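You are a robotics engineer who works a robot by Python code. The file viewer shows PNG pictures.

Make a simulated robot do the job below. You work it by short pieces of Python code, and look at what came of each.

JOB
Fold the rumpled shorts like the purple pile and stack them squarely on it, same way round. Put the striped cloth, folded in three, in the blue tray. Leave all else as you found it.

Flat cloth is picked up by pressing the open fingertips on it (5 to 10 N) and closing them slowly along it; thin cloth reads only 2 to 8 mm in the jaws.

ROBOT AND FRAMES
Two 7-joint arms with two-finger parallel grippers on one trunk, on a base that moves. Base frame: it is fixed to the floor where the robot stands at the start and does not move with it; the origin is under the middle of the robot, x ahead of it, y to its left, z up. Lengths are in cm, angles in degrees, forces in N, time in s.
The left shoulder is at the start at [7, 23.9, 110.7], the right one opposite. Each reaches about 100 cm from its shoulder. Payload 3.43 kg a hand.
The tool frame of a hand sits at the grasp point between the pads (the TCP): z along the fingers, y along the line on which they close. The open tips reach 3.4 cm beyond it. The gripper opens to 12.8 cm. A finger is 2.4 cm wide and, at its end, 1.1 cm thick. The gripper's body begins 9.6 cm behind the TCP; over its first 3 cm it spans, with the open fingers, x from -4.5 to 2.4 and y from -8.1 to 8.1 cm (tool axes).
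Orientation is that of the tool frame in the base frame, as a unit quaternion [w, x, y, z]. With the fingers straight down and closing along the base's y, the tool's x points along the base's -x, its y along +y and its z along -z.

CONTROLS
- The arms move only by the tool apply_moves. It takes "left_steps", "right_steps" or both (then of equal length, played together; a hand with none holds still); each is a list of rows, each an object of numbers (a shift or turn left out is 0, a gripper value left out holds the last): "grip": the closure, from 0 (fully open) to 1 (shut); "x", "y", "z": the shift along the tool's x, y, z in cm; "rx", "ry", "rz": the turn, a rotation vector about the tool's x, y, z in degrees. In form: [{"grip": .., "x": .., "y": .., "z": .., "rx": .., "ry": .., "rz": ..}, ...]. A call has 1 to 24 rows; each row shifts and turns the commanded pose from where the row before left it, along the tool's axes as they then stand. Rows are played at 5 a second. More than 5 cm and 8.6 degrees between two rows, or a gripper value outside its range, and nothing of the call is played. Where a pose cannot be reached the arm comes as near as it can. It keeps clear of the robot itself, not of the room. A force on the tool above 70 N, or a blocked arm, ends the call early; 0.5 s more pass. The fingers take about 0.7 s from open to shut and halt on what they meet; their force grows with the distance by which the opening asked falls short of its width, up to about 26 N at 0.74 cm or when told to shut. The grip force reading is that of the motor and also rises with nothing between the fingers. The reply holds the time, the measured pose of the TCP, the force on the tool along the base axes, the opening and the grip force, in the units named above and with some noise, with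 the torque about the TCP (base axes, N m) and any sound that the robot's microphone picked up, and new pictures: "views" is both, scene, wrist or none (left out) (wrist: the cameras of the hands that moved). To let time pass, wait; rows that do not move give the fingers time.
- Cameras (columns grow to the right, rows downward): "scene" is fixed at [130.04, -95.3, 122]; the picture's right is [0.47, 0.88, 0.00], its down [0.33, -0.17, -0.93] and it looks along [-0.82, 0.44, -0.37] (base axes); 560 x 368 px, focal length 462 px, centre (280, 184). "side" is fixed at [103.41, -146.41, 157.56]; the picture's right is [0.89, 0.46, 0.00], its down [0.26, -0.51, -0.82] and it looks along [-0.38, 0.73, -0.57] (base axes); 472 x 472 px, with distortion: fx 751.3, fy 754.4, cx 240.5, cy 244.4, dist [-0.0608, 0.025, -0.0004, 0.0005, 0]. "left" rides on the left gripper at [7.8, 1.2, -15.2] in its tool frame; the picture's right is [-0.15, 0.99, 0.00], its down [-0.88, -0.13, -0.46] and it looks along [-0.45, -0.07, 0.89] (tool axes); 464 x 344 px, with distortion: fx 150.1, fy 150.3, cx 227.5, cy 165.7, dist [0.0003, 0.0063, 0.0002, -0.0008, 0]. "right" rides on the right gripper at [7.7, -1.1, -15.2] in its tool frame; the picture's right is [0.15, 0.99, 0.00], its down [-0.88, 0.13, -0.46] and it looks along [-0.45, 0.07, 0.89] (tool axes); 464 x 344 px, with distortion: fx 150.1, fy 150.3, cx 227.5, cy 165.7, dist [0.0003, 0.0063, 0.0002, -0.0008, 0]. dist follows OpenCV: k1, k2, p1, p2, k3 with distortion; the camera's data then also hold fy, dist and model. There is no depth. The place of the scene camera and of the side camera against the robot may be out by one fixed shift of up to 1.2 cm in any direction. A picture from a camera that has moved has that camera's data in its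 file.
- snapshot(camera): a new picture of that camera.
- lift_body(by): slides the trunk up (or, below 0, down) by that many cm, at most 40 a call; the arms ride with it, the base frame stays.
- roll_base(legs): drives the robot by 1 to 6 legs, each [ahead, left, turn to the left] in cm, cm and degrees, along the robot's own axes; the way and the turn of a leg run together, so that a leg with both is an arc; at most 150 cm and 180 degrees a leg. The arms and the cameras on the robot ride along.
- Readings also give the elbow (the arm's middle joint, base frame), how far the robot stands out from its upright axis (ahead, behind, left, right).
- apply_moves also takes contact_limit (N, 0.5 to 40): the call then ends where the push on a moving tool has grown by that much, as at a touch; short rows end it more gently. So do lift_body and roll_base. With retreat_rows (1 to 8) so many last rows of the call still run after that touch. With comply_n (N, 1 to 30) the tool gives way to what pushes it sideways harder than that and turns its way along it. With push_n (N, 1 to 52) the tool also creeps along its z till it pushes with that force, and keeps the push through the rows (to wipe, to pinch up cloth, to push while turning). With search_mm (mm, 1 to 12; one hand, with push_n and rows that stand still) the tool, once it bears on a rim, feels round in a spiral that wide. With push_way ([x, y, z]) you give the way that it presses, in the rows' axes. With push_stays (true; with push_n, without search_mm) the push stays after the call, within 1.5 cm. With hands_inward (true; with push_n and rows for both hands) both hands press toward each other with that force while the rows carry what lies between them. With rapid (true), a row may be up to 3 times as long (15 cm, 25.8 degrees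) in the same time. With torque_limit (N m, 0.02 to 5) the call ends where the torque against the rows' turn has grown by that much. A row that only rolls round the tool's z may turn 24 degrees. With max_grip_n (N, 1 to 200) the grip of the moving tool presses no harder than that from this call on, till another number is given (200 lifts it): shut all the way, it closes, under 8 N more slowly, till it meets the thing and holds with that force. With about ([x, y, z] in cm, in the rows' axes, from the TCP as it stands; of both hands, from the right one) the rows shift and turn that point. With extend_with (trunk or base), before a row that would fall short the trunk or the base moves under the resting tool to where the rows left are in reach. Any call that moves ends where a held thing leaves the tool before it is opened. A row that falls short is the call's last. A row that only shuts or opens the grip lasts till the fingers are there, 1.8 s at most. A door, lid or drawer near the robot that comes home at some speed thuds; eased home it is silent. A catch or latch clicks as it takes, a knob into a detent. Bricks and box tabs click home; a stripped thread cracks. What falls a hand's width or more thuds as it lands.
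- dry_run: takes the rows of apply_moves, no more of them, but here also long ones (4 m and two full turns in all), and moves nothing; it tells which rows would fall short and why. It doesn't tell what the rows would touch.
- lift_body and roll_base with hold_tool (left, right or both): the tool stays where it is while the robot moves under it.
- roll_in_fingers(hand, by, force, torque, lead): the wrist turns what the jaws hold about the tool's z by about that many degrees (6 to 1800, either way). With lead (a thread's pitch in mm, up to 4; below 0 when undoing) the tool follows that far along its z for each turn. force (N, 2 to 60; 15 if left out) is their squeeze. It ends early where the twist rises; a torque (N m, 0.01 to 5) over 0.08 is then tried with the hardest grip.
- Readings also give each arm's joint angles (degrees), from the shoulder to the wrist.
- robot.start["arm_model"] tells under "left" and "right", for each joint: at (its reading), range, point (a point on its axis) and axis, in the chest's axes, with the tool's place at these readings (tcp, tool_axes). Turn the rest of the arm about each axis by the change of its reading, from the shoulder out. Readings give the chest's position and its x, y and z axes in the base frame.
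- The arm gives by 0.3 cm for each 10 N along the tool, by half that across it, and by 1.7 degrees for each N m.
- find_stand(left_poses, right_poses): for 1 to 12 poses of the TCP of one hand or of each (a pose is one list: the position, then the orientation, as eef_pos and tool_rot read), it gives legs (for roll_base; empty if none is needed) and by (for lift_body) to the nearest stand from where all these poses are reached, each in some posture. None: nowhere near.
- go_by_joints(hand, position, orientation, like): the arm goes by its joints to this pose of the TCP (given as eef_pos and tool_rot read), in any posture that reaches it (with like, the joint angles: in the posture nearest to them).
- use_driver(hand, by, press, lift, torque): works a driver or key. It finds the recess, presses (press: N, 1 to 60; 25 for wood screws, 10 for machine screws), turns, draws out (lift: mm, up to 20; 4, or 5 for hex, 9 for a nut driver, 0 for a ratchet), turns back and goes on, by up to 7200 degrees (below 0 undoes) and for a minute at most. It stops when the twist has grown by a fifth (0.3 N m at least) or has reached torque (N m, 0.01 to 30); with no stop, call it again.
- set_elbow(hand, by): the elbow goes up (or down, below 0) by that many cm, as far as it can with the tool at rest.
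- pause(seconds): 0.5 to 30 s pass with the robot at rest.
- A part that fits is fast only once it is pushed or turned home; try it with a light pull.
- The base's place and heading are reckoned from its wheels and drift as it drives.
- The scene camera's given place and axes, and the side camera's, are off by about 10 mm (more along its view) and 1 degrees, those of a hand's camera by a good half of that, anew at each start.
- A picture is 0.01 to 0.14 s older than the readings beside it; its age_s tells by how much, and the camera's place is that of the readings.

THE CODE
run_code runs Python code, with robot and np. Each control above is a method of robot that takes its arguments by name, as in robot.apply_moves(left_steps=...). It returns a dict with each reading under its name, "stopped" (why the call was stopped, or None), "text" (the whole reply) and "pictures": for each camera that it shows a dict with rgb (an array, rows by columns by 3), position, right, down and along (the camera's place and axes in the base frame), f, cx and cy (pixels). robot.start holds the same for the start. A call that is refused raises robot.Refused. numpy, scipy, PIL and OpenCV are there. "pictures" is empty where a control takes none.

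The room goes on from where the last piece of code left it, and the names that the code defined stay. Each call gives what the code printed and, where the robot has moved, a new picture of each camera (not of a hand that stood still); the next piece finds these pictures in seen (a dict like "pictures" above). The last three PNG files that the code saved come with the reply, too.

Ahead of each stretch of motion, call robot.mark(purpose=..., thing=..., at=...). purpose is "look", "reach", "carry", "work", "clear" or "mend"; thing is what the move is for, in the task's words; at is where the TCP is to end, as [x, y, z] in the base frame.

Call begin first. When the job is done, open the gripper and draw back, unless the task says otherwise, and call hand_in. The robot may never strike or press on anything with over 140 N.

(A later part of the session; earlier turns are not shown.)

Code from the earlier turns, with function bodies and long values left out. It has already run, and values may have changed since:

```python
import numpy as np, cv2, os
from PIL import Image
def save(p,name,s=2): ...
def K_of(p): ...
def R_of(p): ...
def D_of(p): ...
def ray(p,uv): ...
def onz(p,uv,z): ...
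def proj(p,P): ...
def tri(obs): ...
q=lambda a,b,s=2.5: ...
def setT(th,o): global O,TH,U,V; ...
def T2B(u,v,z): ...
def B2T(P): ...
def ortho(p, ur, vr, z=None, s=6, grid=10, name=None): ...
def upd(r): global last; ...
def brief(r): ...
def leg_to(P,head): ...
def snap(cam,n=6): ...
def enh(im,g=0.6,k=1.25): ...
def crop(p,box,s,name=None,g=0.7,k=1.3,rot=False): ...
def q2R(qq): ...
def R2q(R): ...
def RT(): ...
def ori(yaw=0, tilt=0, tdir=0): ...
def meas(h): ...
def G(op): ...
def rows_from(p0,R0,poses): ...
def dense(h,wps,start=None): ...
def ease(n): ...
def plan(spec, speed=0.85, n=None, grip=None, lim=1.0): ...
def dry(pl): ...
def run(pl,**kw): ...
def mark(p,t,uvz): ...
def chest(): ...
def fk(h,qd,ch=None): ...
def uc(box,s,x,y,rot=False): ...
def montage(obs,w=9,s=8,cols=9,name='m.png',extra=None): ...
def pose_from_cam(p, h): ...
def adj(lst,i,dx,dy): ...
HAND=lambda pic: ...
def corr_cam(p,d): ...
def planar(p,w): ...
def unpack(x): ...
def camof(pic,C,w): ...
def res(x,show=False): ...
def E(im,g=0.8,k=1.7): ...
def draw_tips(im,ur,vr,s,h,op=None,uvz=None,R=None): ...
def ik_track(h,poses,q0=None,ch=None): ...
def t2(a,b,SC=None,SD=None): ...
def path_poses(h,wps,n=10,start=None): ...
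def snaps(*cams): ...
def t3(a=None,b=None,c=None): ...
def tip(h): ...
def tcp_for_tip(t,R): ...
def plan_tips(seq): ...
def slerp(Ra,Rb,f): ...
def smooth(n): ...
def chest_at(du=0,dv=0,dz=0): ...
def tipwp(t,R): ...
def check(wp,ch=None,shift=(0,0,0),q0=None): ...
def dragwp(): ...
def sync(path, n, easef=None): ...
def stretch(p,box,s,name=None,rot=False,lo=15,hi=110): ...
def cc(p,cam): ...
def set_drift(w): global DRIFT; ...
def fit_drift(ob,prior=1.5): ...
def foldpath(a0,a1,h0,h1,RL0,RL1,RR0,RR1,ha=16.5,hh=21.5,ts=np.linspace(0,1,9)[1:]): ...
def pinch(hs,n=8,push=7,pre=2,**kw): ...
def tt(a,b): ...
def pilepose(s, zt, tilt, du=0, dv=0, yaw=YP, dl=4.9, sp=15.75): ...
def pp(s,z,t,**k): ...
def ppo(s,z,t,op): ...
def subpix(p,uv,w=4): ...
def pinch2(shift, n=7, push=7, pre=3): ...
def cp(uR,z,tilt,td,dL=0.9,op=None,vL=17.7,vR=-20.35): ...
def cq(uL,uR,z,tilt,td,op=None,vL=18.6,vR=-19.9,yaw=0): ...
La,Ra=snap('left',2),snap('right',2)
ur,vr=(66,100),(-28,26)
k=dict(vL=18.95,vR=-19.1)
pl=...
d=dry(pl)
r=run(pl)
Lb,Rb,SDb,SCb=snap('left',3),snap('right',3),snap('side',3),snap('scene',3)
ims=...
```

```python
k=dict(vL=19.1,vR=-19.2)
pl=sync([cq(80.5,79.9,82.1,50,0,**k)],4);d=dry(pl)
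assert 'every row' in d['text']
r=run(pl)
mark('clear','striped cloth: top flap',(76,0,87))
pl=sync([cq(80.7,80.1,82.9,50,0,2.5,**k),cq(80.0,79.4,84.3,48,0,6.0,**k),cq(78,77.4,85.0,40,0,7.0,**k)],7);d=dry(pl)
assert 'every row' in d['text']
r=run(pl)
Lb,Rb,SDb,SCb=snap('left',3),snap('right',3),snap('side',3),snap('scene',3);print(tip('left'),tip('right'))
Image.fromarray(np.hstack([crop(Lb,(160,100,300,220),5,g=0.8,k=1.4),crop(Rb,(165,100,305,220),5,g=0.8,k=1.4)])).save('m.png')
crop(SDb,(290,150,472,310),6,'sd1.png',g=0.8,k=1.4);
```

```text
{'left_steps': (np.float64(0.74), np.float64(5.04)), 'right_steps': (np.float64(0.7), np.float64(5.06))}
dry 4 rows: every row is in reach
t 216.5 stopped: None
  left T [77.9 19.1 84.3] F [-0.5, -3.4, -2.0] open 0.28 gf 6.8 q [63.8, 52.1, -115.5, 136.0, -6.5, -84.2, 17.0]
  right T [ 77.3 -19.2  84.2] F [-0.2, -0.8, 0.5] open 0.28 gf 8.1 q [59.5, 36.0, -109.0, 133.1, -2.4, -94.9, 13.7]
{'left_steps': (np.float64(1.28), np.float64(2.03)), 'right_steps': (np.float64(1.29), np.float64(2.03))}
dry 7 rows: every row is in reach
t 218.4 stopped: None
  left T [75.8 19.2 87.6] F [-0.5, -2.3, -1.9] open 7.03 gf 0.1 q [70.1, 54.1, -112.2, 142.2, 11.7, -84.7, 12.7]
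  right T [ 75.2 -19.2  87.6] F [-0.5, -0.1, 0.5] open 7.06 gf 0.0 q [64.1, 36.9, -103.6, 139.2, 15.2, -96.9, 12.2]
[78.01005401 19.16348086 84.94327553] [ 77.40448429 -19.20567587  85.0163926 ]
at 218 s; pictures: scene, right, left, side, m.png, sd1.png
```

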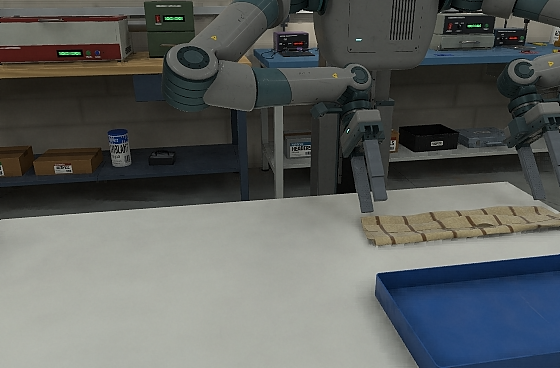

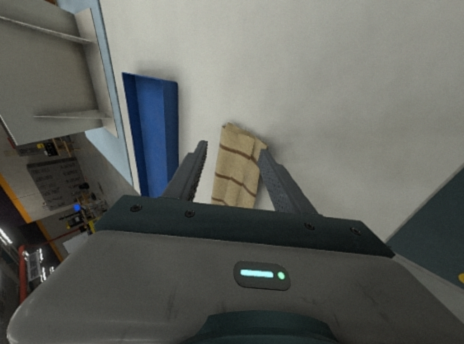

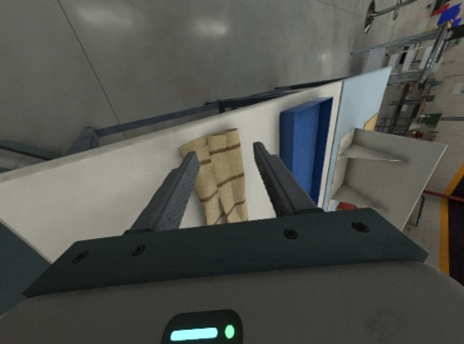

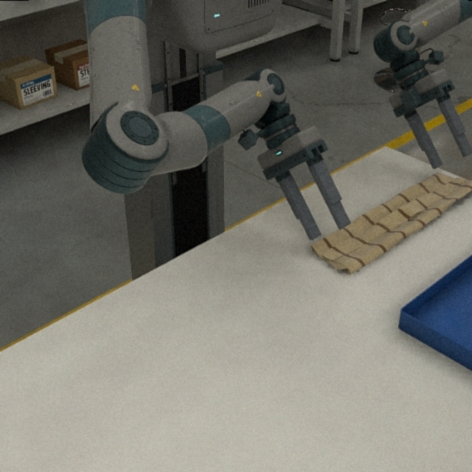

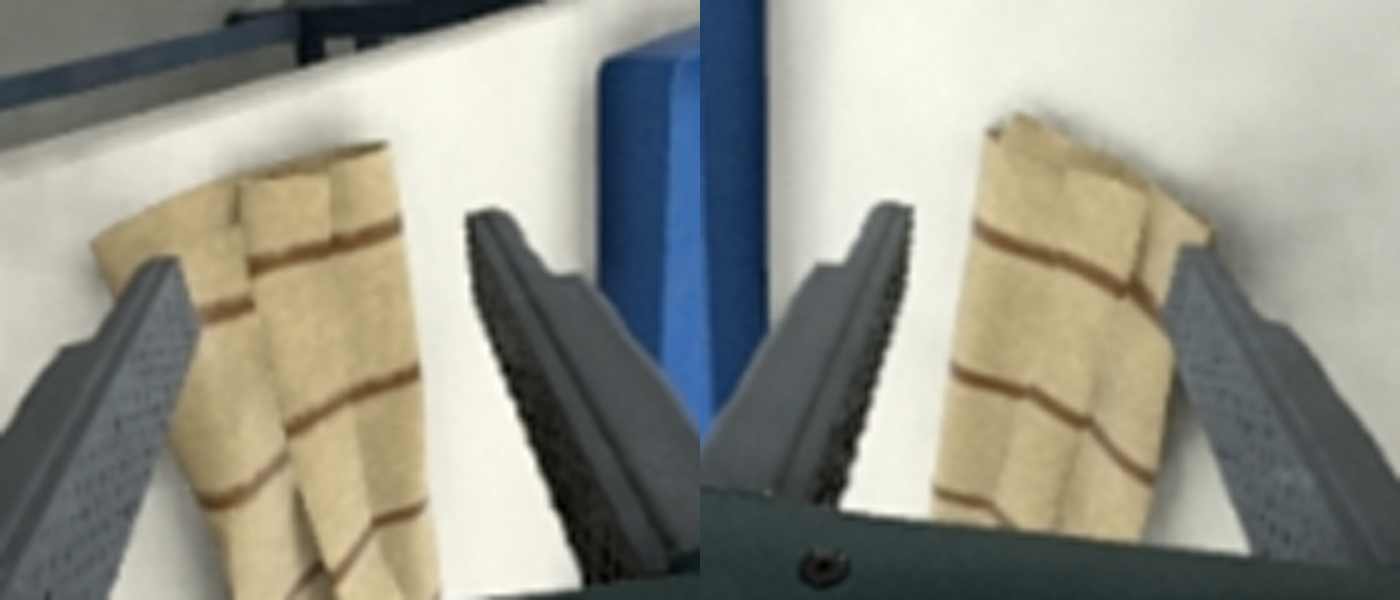

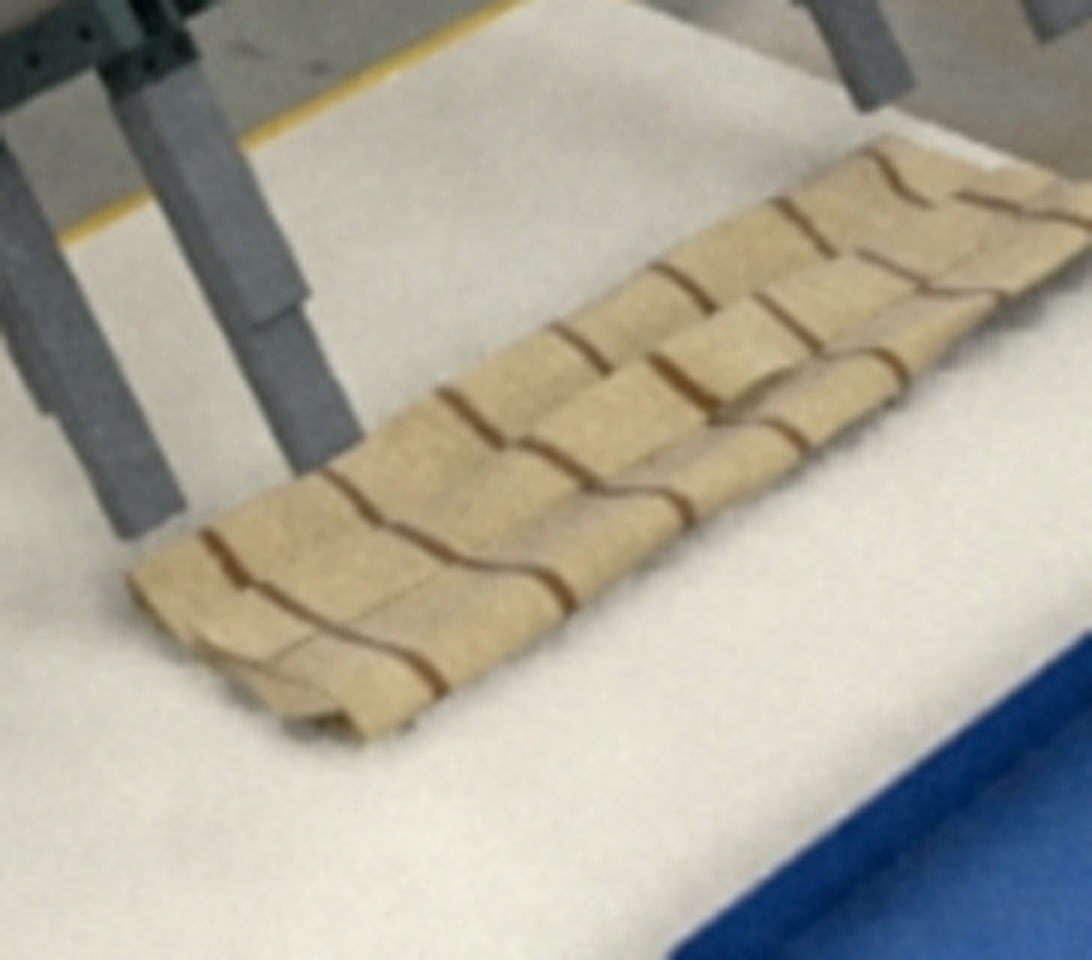

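```python
SDh,SCh=snap('side',8),snap('scene',8)
mark('mend','turned-back edge of the striped cloth',(83,0,89))
pl=sync([cq(83,83,86.5,0,0,1.5,vL=13.5,vR=-13.5)],7);d=dry(pl)
assert 'every row' in d['text']
r=run(pl)
Lb,Rb=snap('left',6),snap('right',6);print(tip('left'),tip('right'))
ur,vr=(71,91),(-25,25)
ims=[E(ortho(cc(p,c),ur,vr,z=81,s=26,grid=2),1.0,1.45) for p,c in((Lb,'left'),(Rb,'right'),(SDh,'side'),(SCh,'scene'))]
Image.fromarray(np.vstack([np.hstack([ims[0][:,:650],ims[1][:,650:]]),ims[2],ims[3]])).save('map.png')
crop(SCh,(355,195,560,255),7,'sc1.png',g=0.9,k=1.5);
```

```text
{'left_steps': (np.float64(1.58), np.float64(6.66)), 'right_steps': (np.float64(1.66), np.float64(6.67))}
dry 7 rows: every row is in reach
t 220.6 stopped: None
  left T [83.  13.5 90. ] F [0.2, 0.4, 0.1] open 1.54 gf 0.0 q [86.6, 40.4, -104.2, 111.1, 81.3, -75.5, -16.4]
  right T [ 83.1 -13.5  90. ] F [0.7, 0.2, 0.7] open 1.45 gf 0.0 q [75.7, 26.2, -88.9, 104.6, 76.1, -88.1, -12.9]
[82.97222    13.44423693 86.5500136 ] [ 83.06432293 -13.50703838  86.5700136 ]
at 221 s; pictures: scene, right, left, side, map.png, sc1.png
```

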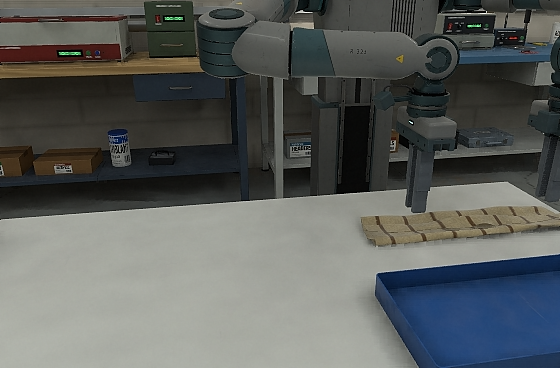

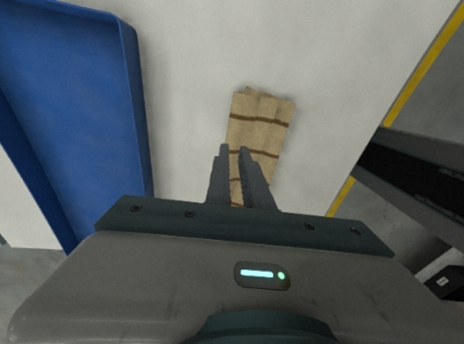

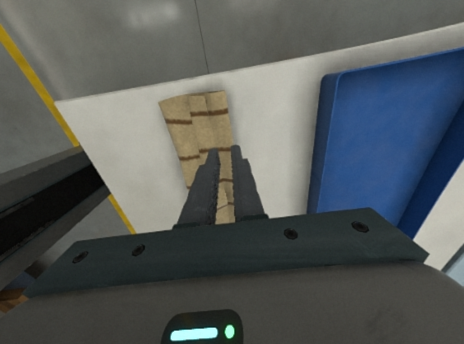

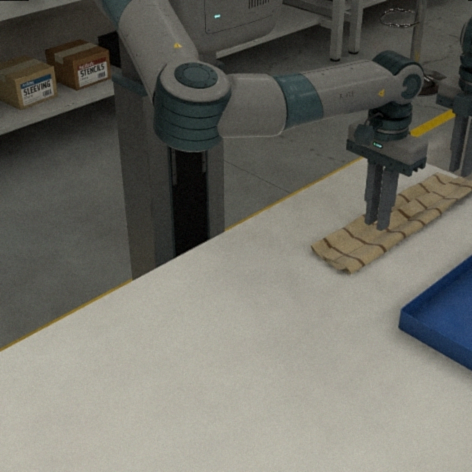

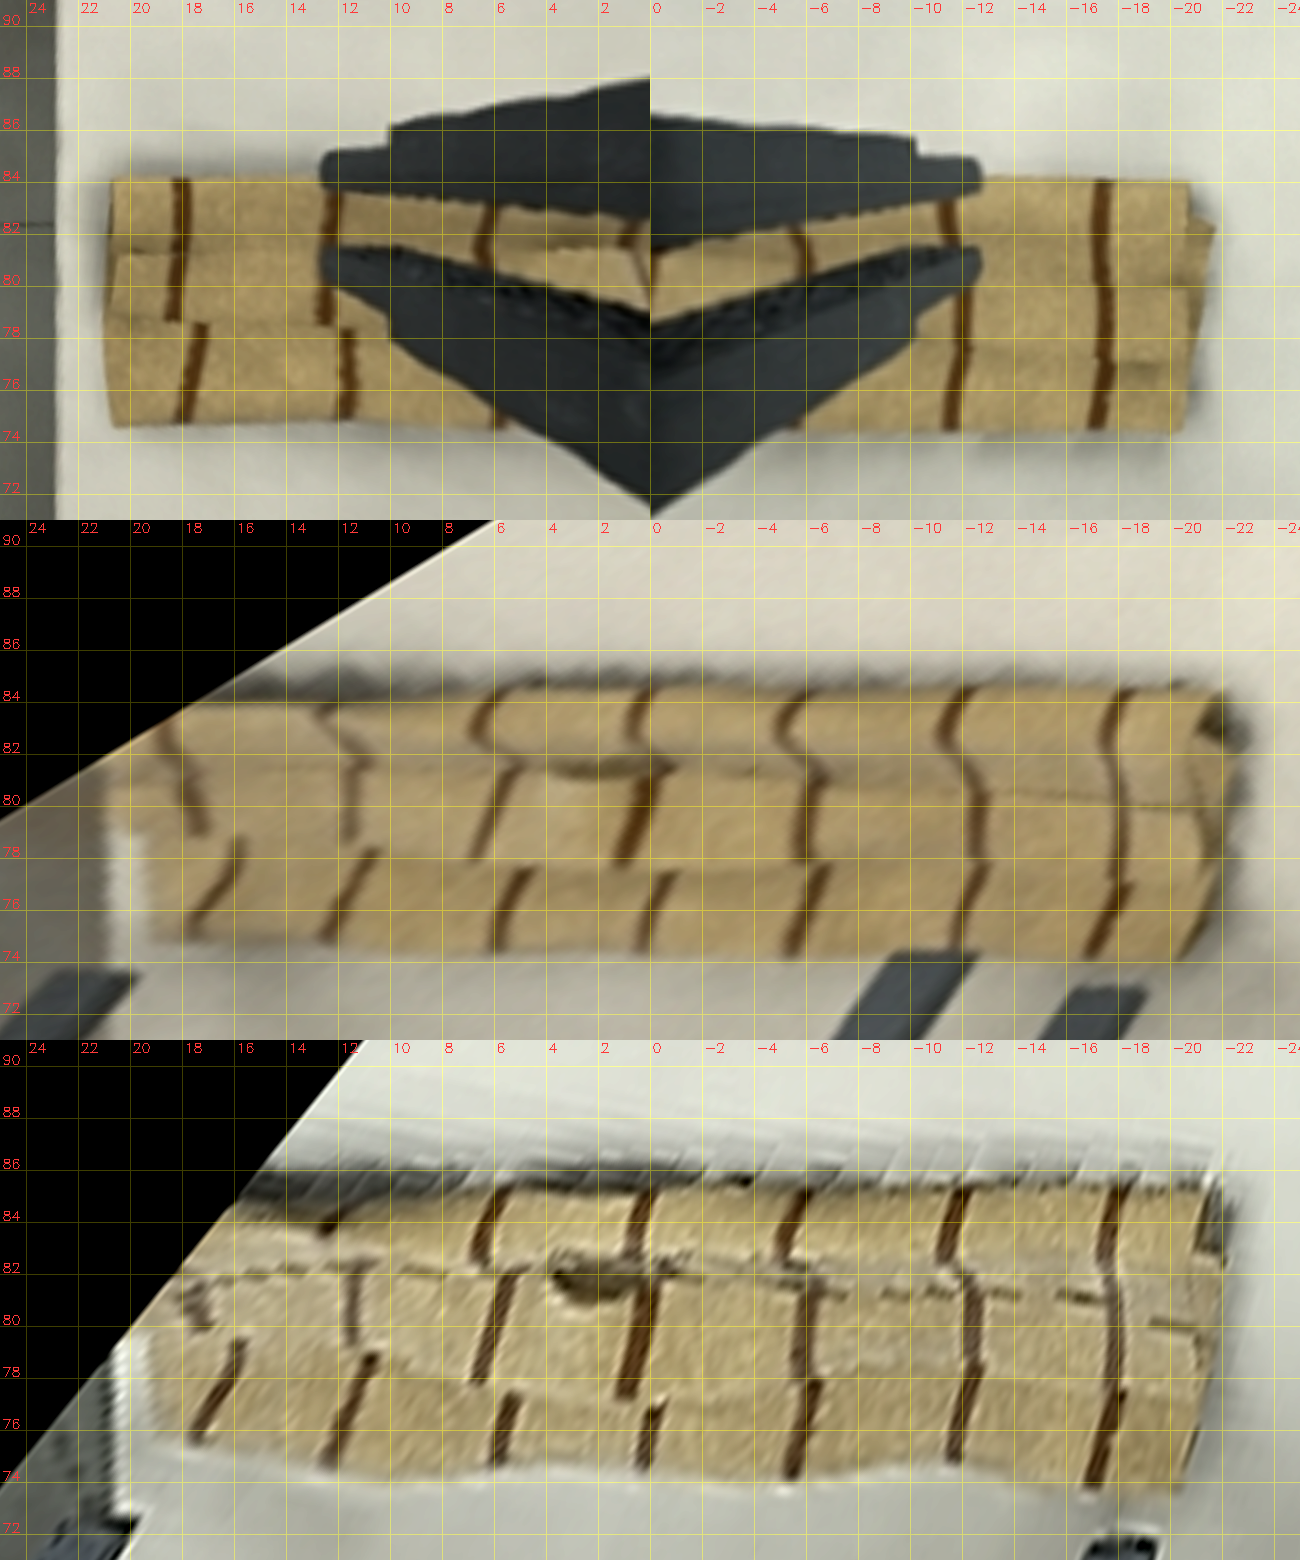

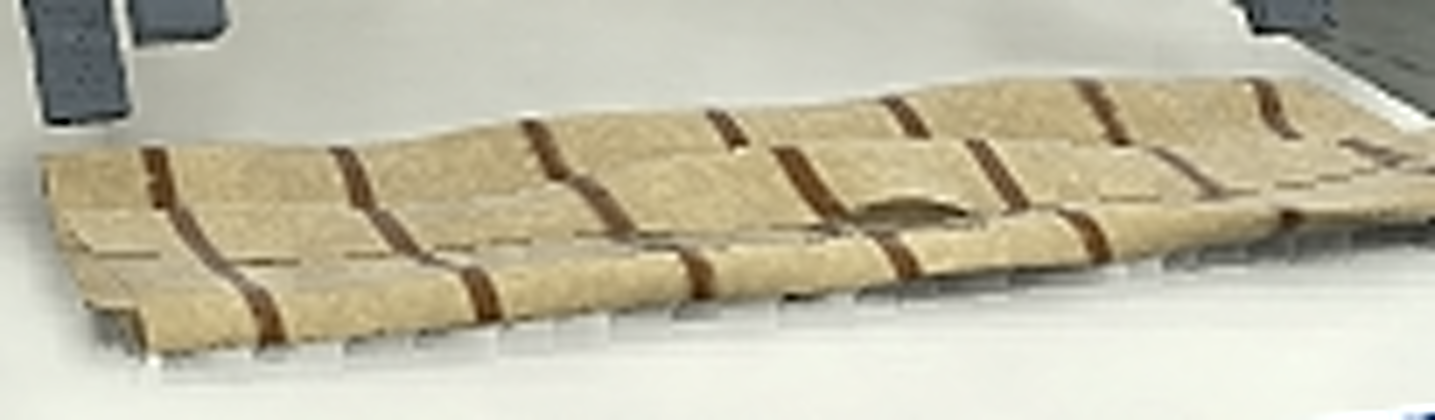

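```python
RL,RR=ori(-90),ori(90)
mark('mend','turned-back edge of the striped cloth',(77.5,2,84.2))
pl=sync([{'left':((84.0,17.8,84),RL,1.5),'right':((78.2,-2,84.8),RR,9)},{'left':((84.0,18.3,82.5),RL,1.5),'right':((77.6,2.0,82.8),RR,9)},{'left':((84.0,18.3,81.1),RL,1.5),'right':((77.6,2.0,80.8),RR,9)}],9);d=dry(pl)
assert 'every row' in d['text']
r=run(pl)
r=upd(robot.apply_moves(left_steps=[dict()]*5,push_n=4,push_stays=True));brief(r)
print(tip('left'),tip('right'))
Rb,SDb,SCb=snap('right',4),snap('side',4),snap('scene',4)
crop(Rb,(160,70,320,200),6,'r2.png',g=0.9,k=1.5);crop(SDb,(290,150,472,290),6,'sd1.png',g=0.9,k=1.5);crop(SCb,(355,175,560,255),7,'sc1.png',g=0.9,k=1.5);
```

```text
{'left_steps': (np.float64(1.19), np.float64(0.04)), 'right_steps': (np.float64(2.85), np.float64(0.04))}
dry 9 rows: every row is in reach
t 222.9 stopped: None
  left T [84.1 18.4 84.5] F [0.2, 0.4, 0.7] open 1.54 gf 0.0 q [81.5, 44.4, -105.6, 106.5, 77.3, -71.1, -23.4]
  right T [77.6  2.1 84.1] F [0.0, -0.3, 0.8] open 8.96 gf 0.0 q [70.0, 6.8, -93.1, 97.0, 69.3, -87.4, -0.1]
t 224.1 stopped: None
  left T [84.  18.4 84.1] F [0.4, -0.1, 2.0] open 1.52 gf 0.0 q [81.2, 44.3, -105.7, 106.3, 77.0, -70.9, -23.3]
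  right T [77.6  2.1 84.1] F [0.1, -0.3, 0.7] open 8.96 gf 0.1 q [70.0, 6.8, -93.0, 97.1, 69.2, -87.4, 0.0]
[84.03414377 18.39750029 80.7300136 ] [77.63532218  2.05922811 80.68003398]
at 224 s; pictures: scene, right, left, side, r2.png, sd1.png, sc1.png
```

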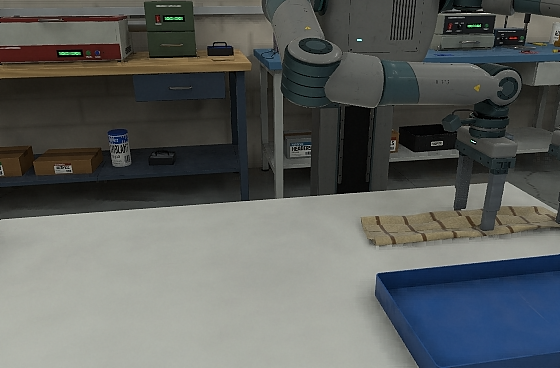

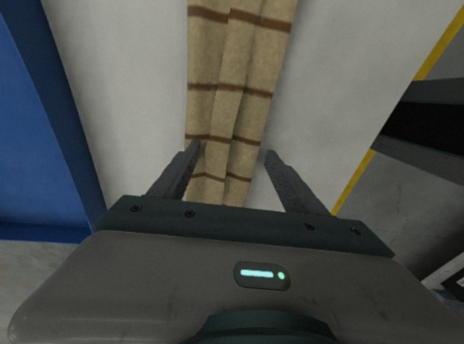

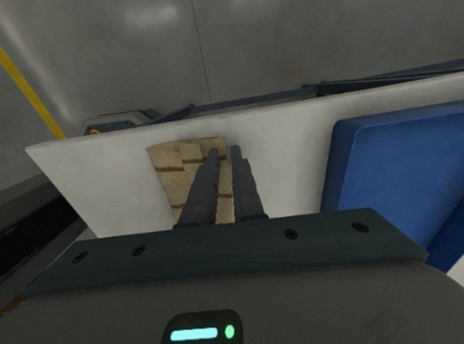

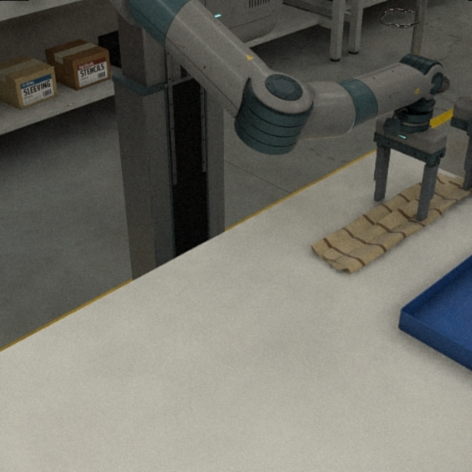

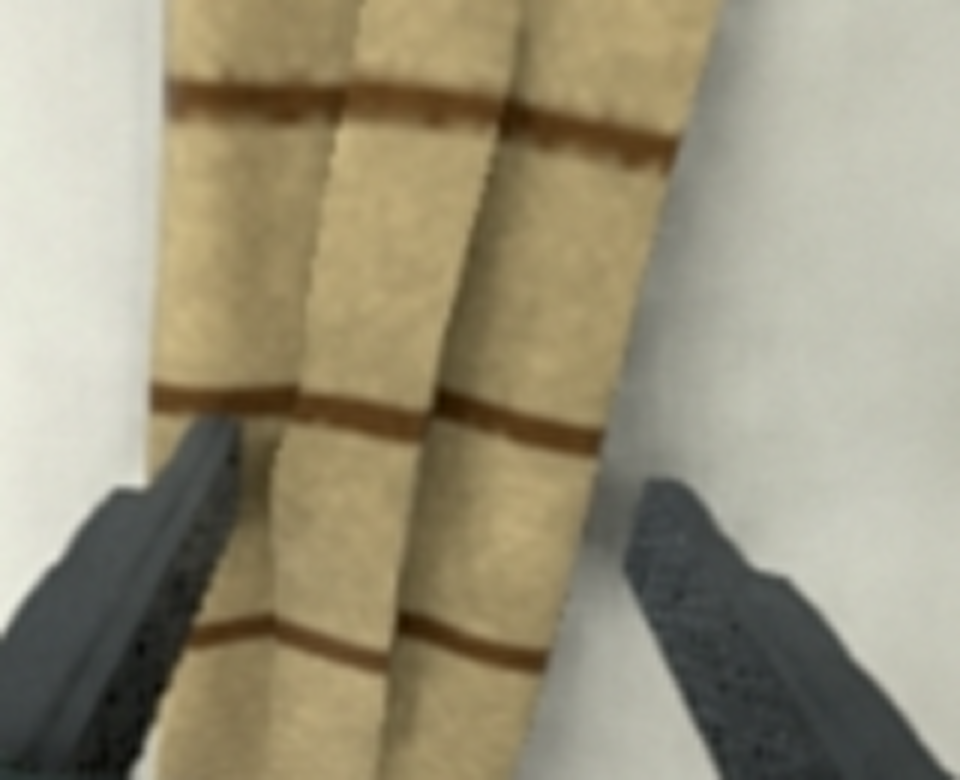

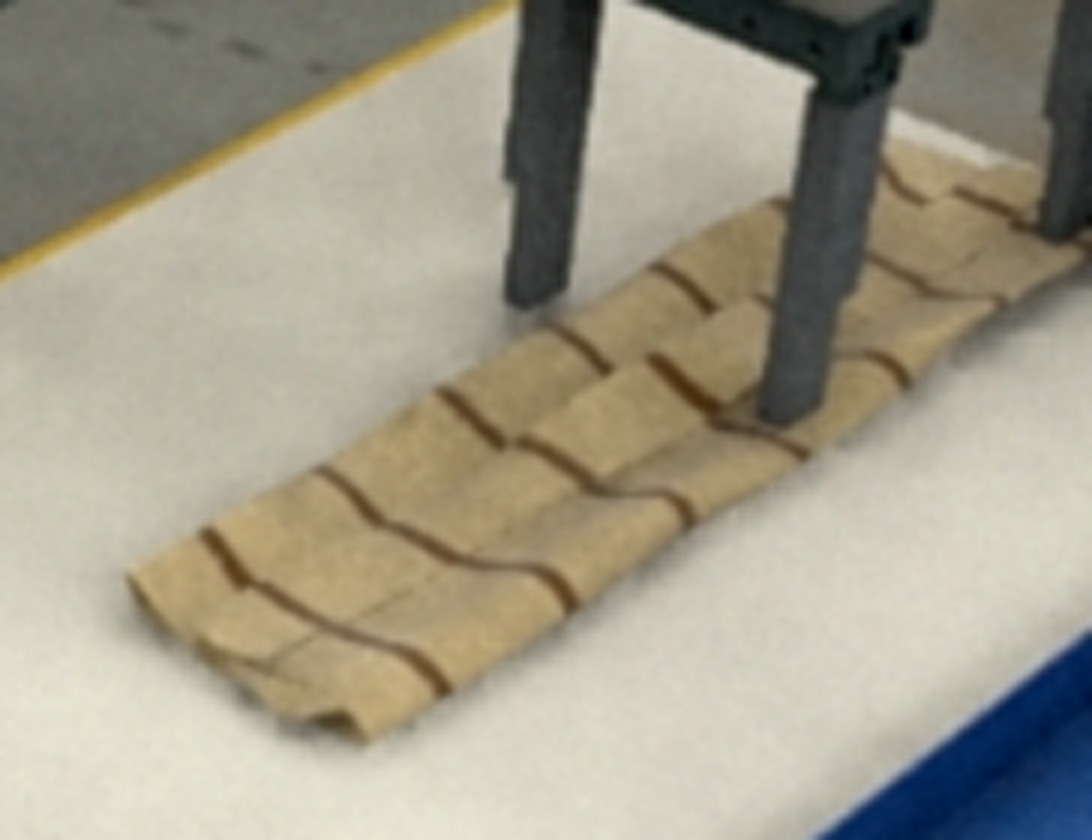

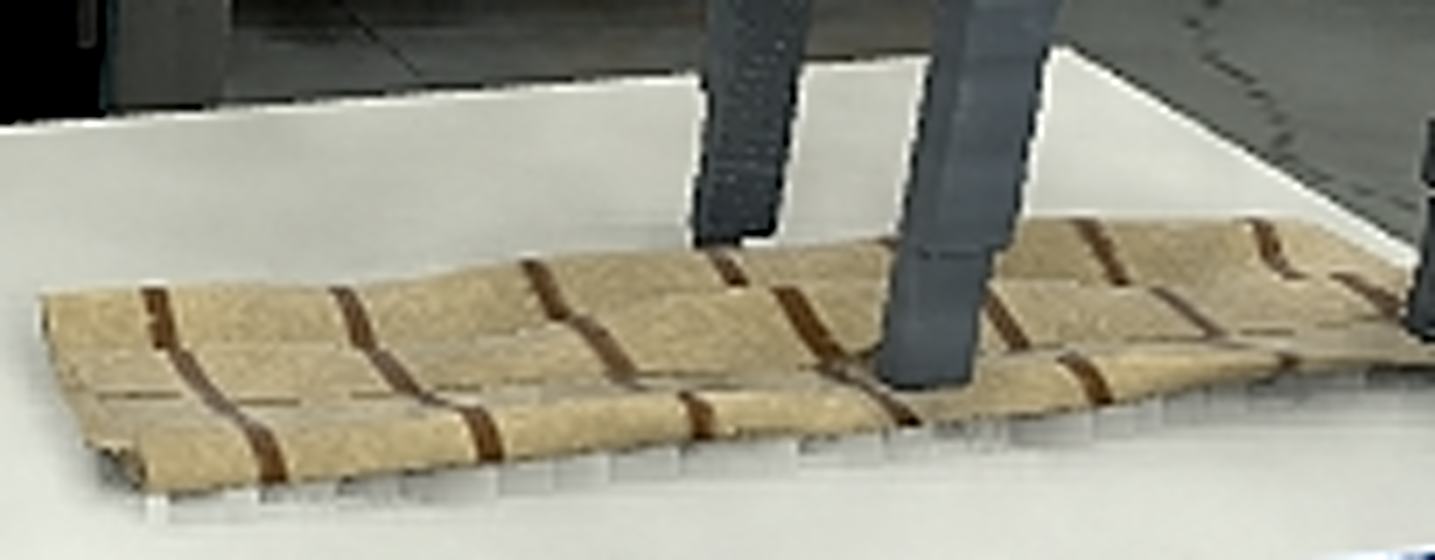

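```python
print(meas('right')[1].apply([0,1,0])@U)
rows=[dict(y=0.5,z=0),dict(y=0.7,z=-0.08),dict(y=0.7,z=-0.1),dict(y=0.7,z=-0.08),dict(y=0.7),dict(y=0.7),dict(y=0.7),dict(y=0.7),dict(y=0.5)]
r=upd(robot.apply_moves(right_steps=rows));brief(r);print(tip('left'),tip('right'))
Rb,SDb,SCb=snap('right',4),snap('side',4),snap('scene',4)
crop(Rb,(120,30,320,200),5,'r2.png',g=0.9,k=1.5);crop(SDb,(290,150,472,290),6,'sd1.png',g=0.9,k=1.5);crop(SCb,(355,175,560,255),7,'sc1.png',g=0.9,k=1.5);
```

```text
-0.9999855978541037
t 226.4 stopped: None
  left T [84.  18.4 84.1] F [0.6, -0.3, 3.1] open 1.52 gf 0.0 q [81.1, 44.3, -105.7, 106.2, 77.0, -70.8, -23.4]
  right T [71.8  2.1 84.3] F [1.6, 0.3, 0.7] open 8.96 gf 0.1 q [68.3, 7.1, -94.1, 106.6, 67.1, -90.1, 9.0]
[84.02822094 18.38465817 80.6600136 ] [71.77813372  2.05895949 80.89005437]
at 227 s; pictures: scene, right, side, r2.png, sd1.png, sc1.png
```

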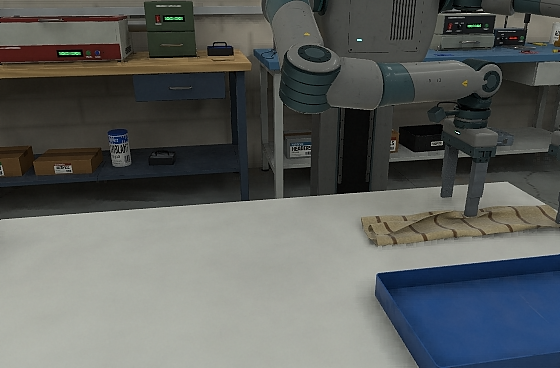

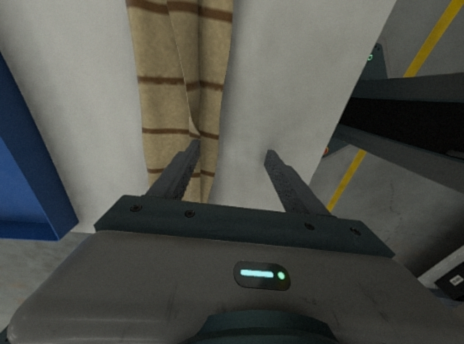

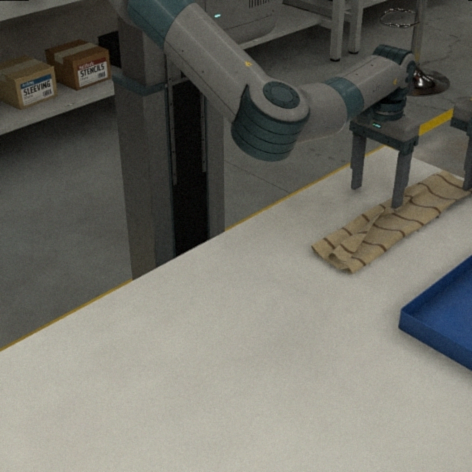

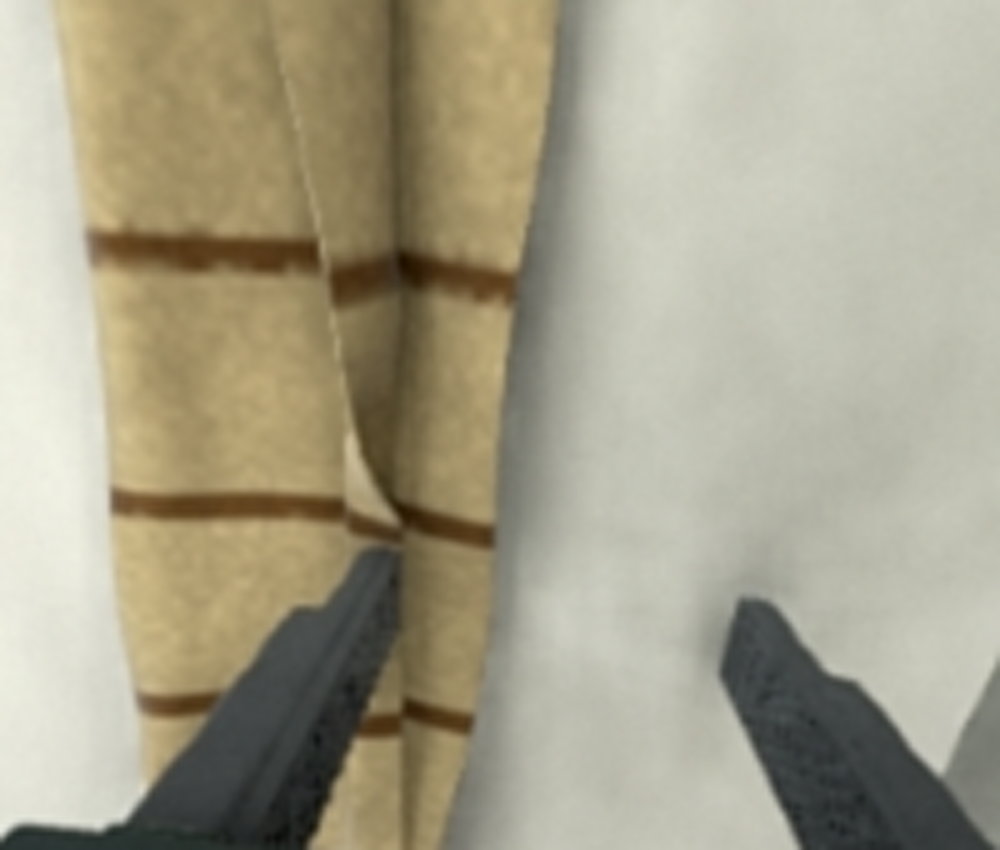

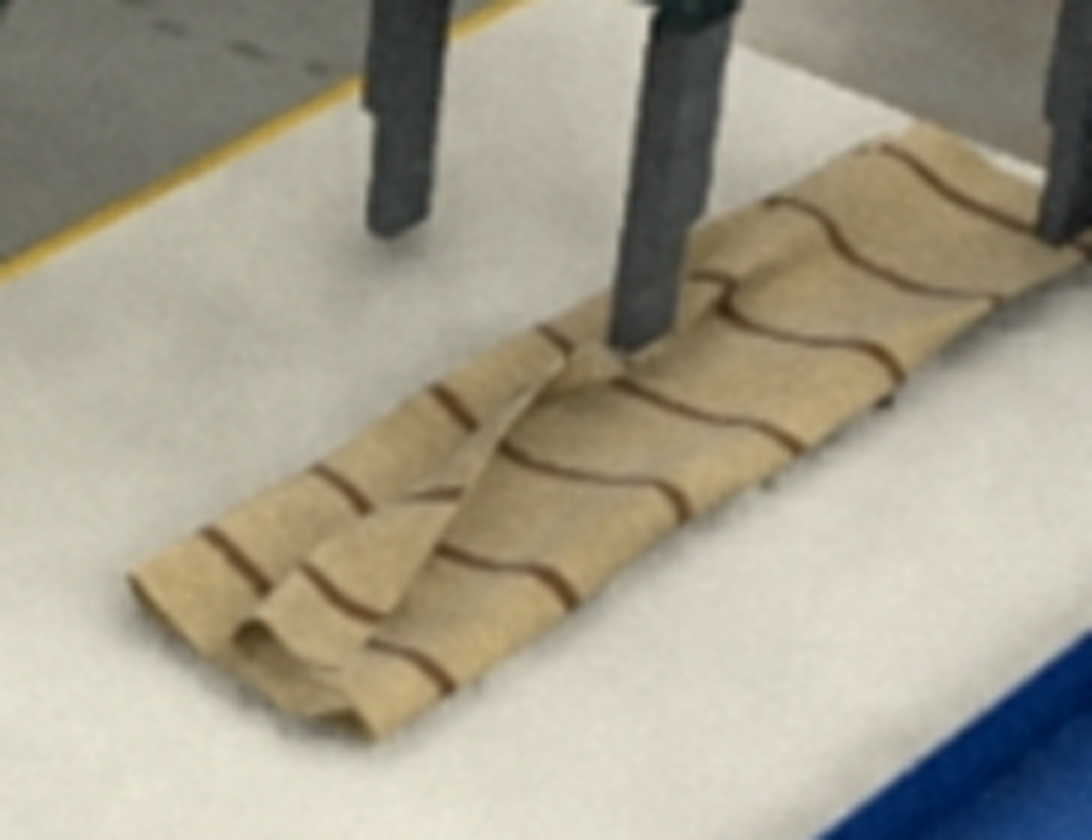

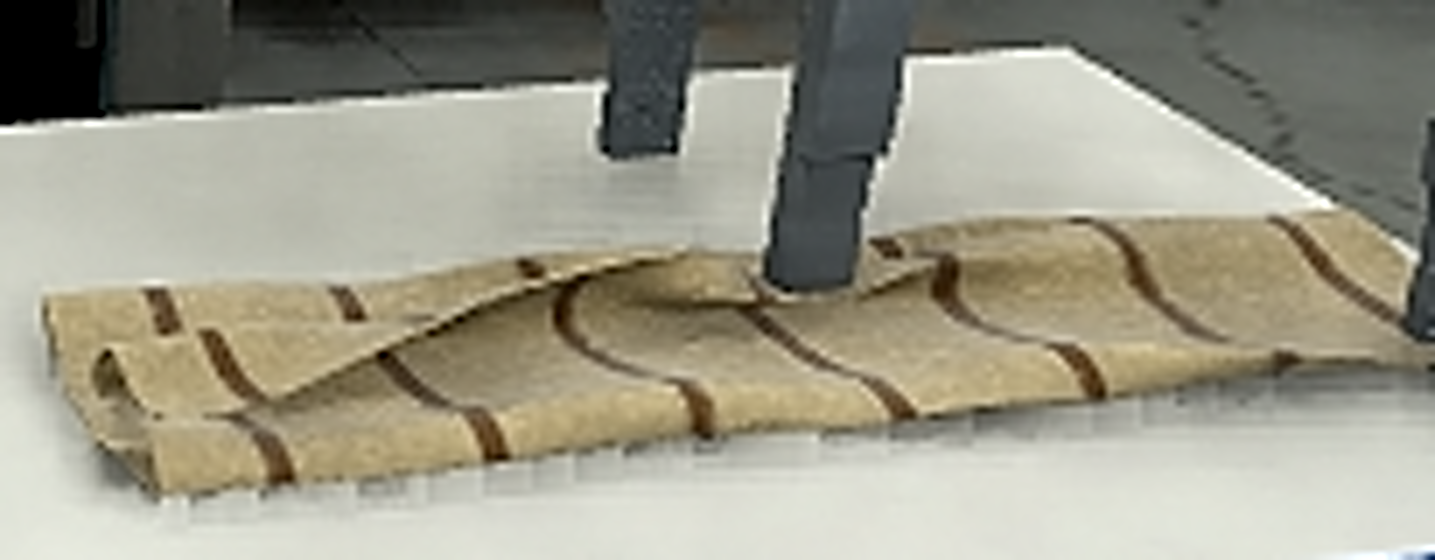

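```python
rows=[dict(y=0.6),dict(y=0.7,z=-0.1),dict(y=0.4,z=-0.7),dict(y=-0.3,z=-0.8)]
r=upd(robot.apply_moves(right_steps=rows));brief(r);print(tip('left'),tip('right'))
Rb,SDb,SCb=snap('right',4),snap('side',4),snap('scene',4)
crop(Rb,(100,0,300,200),5,'r2.png',g=0.9,k=1.5);crop(SDb,(290,150,472,290),6,'sd1.png',g=0.9,k=1.5);crop(SCb,(355,175,560,255),7,'sc1.png',g=0.9,k=1.5);
```

```text
t 227.9 stopped: None
  left T [84.  18.4 84.1] F [0.9, -0.1, 3.6] open 1.52 gf 0.1 q [81.1, 44.3, -105.7, 106.2, 77.0, -70.8, -23.4]
  right T [70.3  2.1 85.9] F [0.4, 0.1, 0.6] open 8.96 gf 0.1 q [69.0, 6.9, -93.3, 109.8, 68.1, -91.9, 11.8]
[84.02822094 18.38465817 80.6600136 ] [70.32711308  2.05029681 82.54003398]
at 228 s; pictures: scene, right, side, r2.png, sd1.png, sc1.png
```

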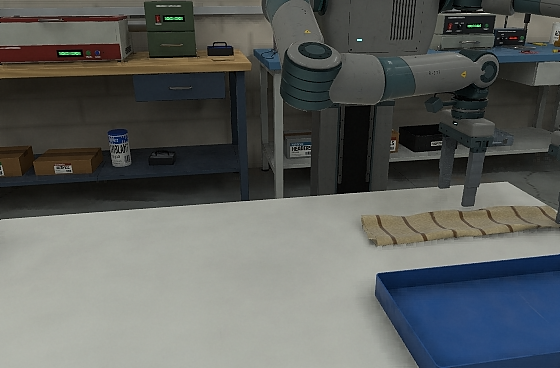

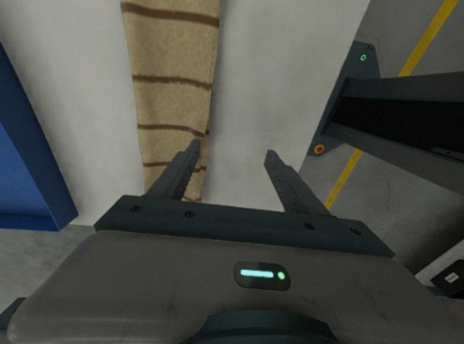

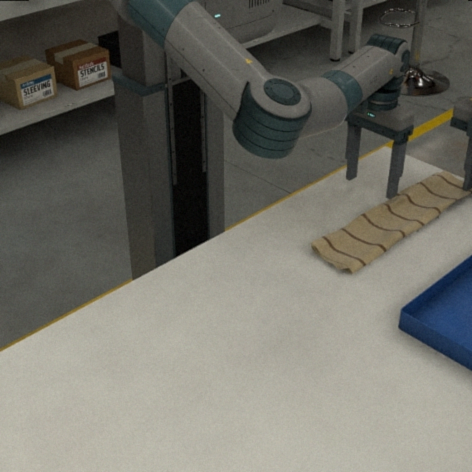

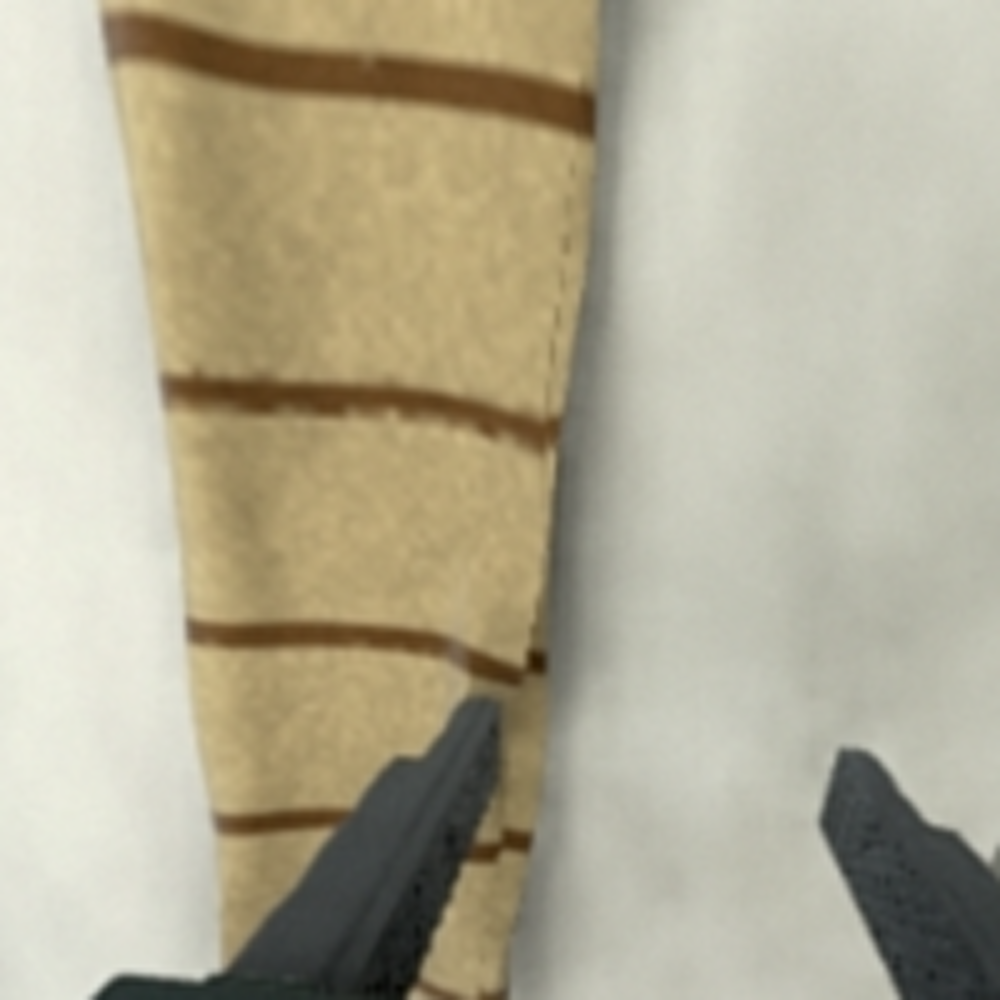

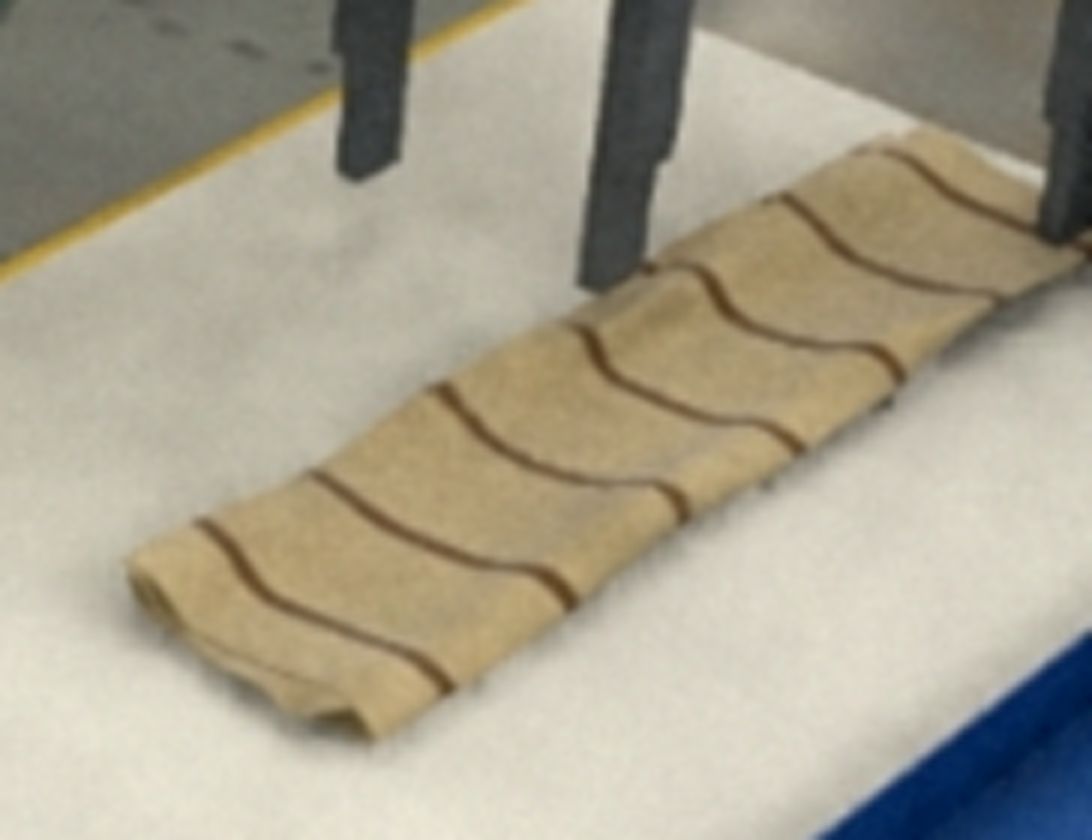

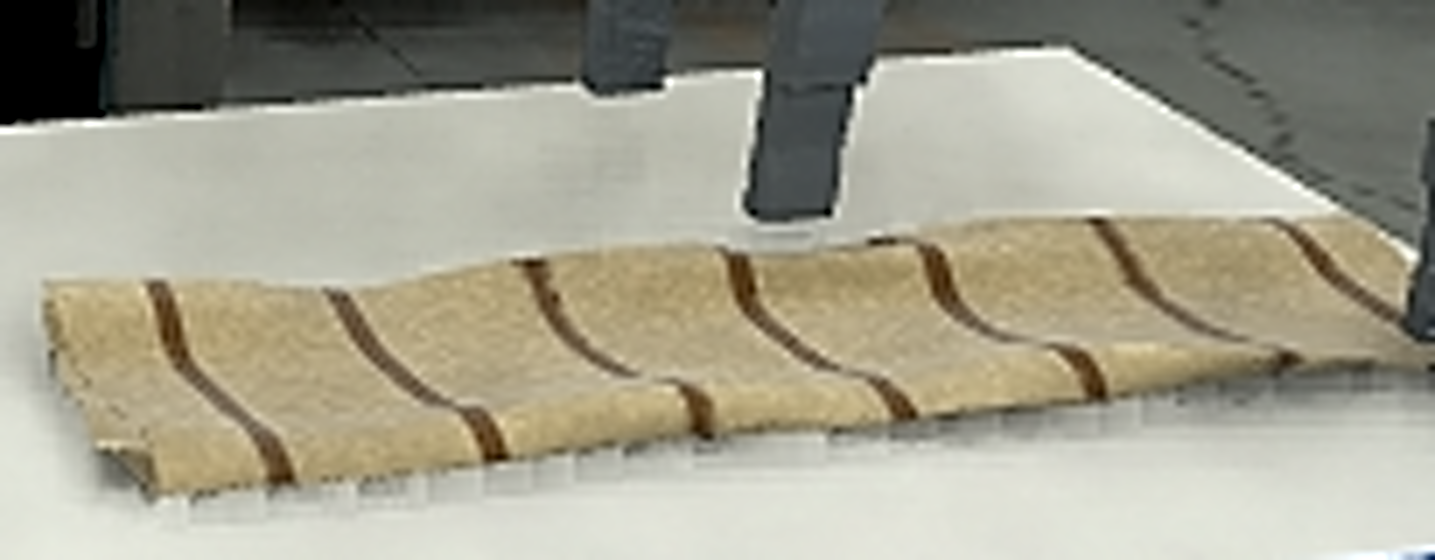

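```python
mark('reach','ends of the folded striped cloth',(79.4,0,86))
pl=sync([{'left':((84,18.4,83.5),ori(-85),2),'right':((71.5,0,84.5),ori(85),8.5)},
         {'left':((81.5,17.5,85),ori(-45),4.5),'right':((76,-10,86),ori(45),6.5)},
         {'left':((79.4,16.7,83.6),ori(0,0.7,90),5.2),'right':((79.4,-16.5,83.6),ori(0,0.7,-90),5.2)}],14);d=dry(pl)
assert 'every row' in d['text']
r=run(pl)
Lb,Rb=snap('left',5),snap('right',5);print(tip('left'),tip('right'))
ur,vr=(70,90),(-25,25)
ims=[draw_tips(E(ortho(cc(p,c),ur,vr,z=80.7,s=26,grid=2),1.0,1.45),ur,vr,26,c) for p,c in((Lb,'left'),(Rb,'right'))]
Image.fromarray(np.vstack(ims)).save('map.png')
```

```text
{'left_steps': (np.float64(2.24), np.float64(6.94)), 'right_steps': (np.float64(2.66), np.float64(6.94))}
dry 14 rows: every row is in reach
t 231.3 stopped: None
  left T [79.4 16.6 86.9] F [0.0, 0.6, 0.0] open 5.12 gf 0.1 q [78.4, 45.8, -99.3, 116.6, 74.0, -78.9, 75.0]
  right T [ 79.5 -16.5  87. ] F [1.2, 0.0, 0.6] open 5.26 gf 0.0 q [63.7, 30.3, -79.2, 111.3, 67.4, -95.6, 76.1]
[79.39239268 16.63333166 83.51046214] [ 79.48408205 -16.53087152  83.57010871]
at 231 s; pictures: scene, right, left, side, map.png
```

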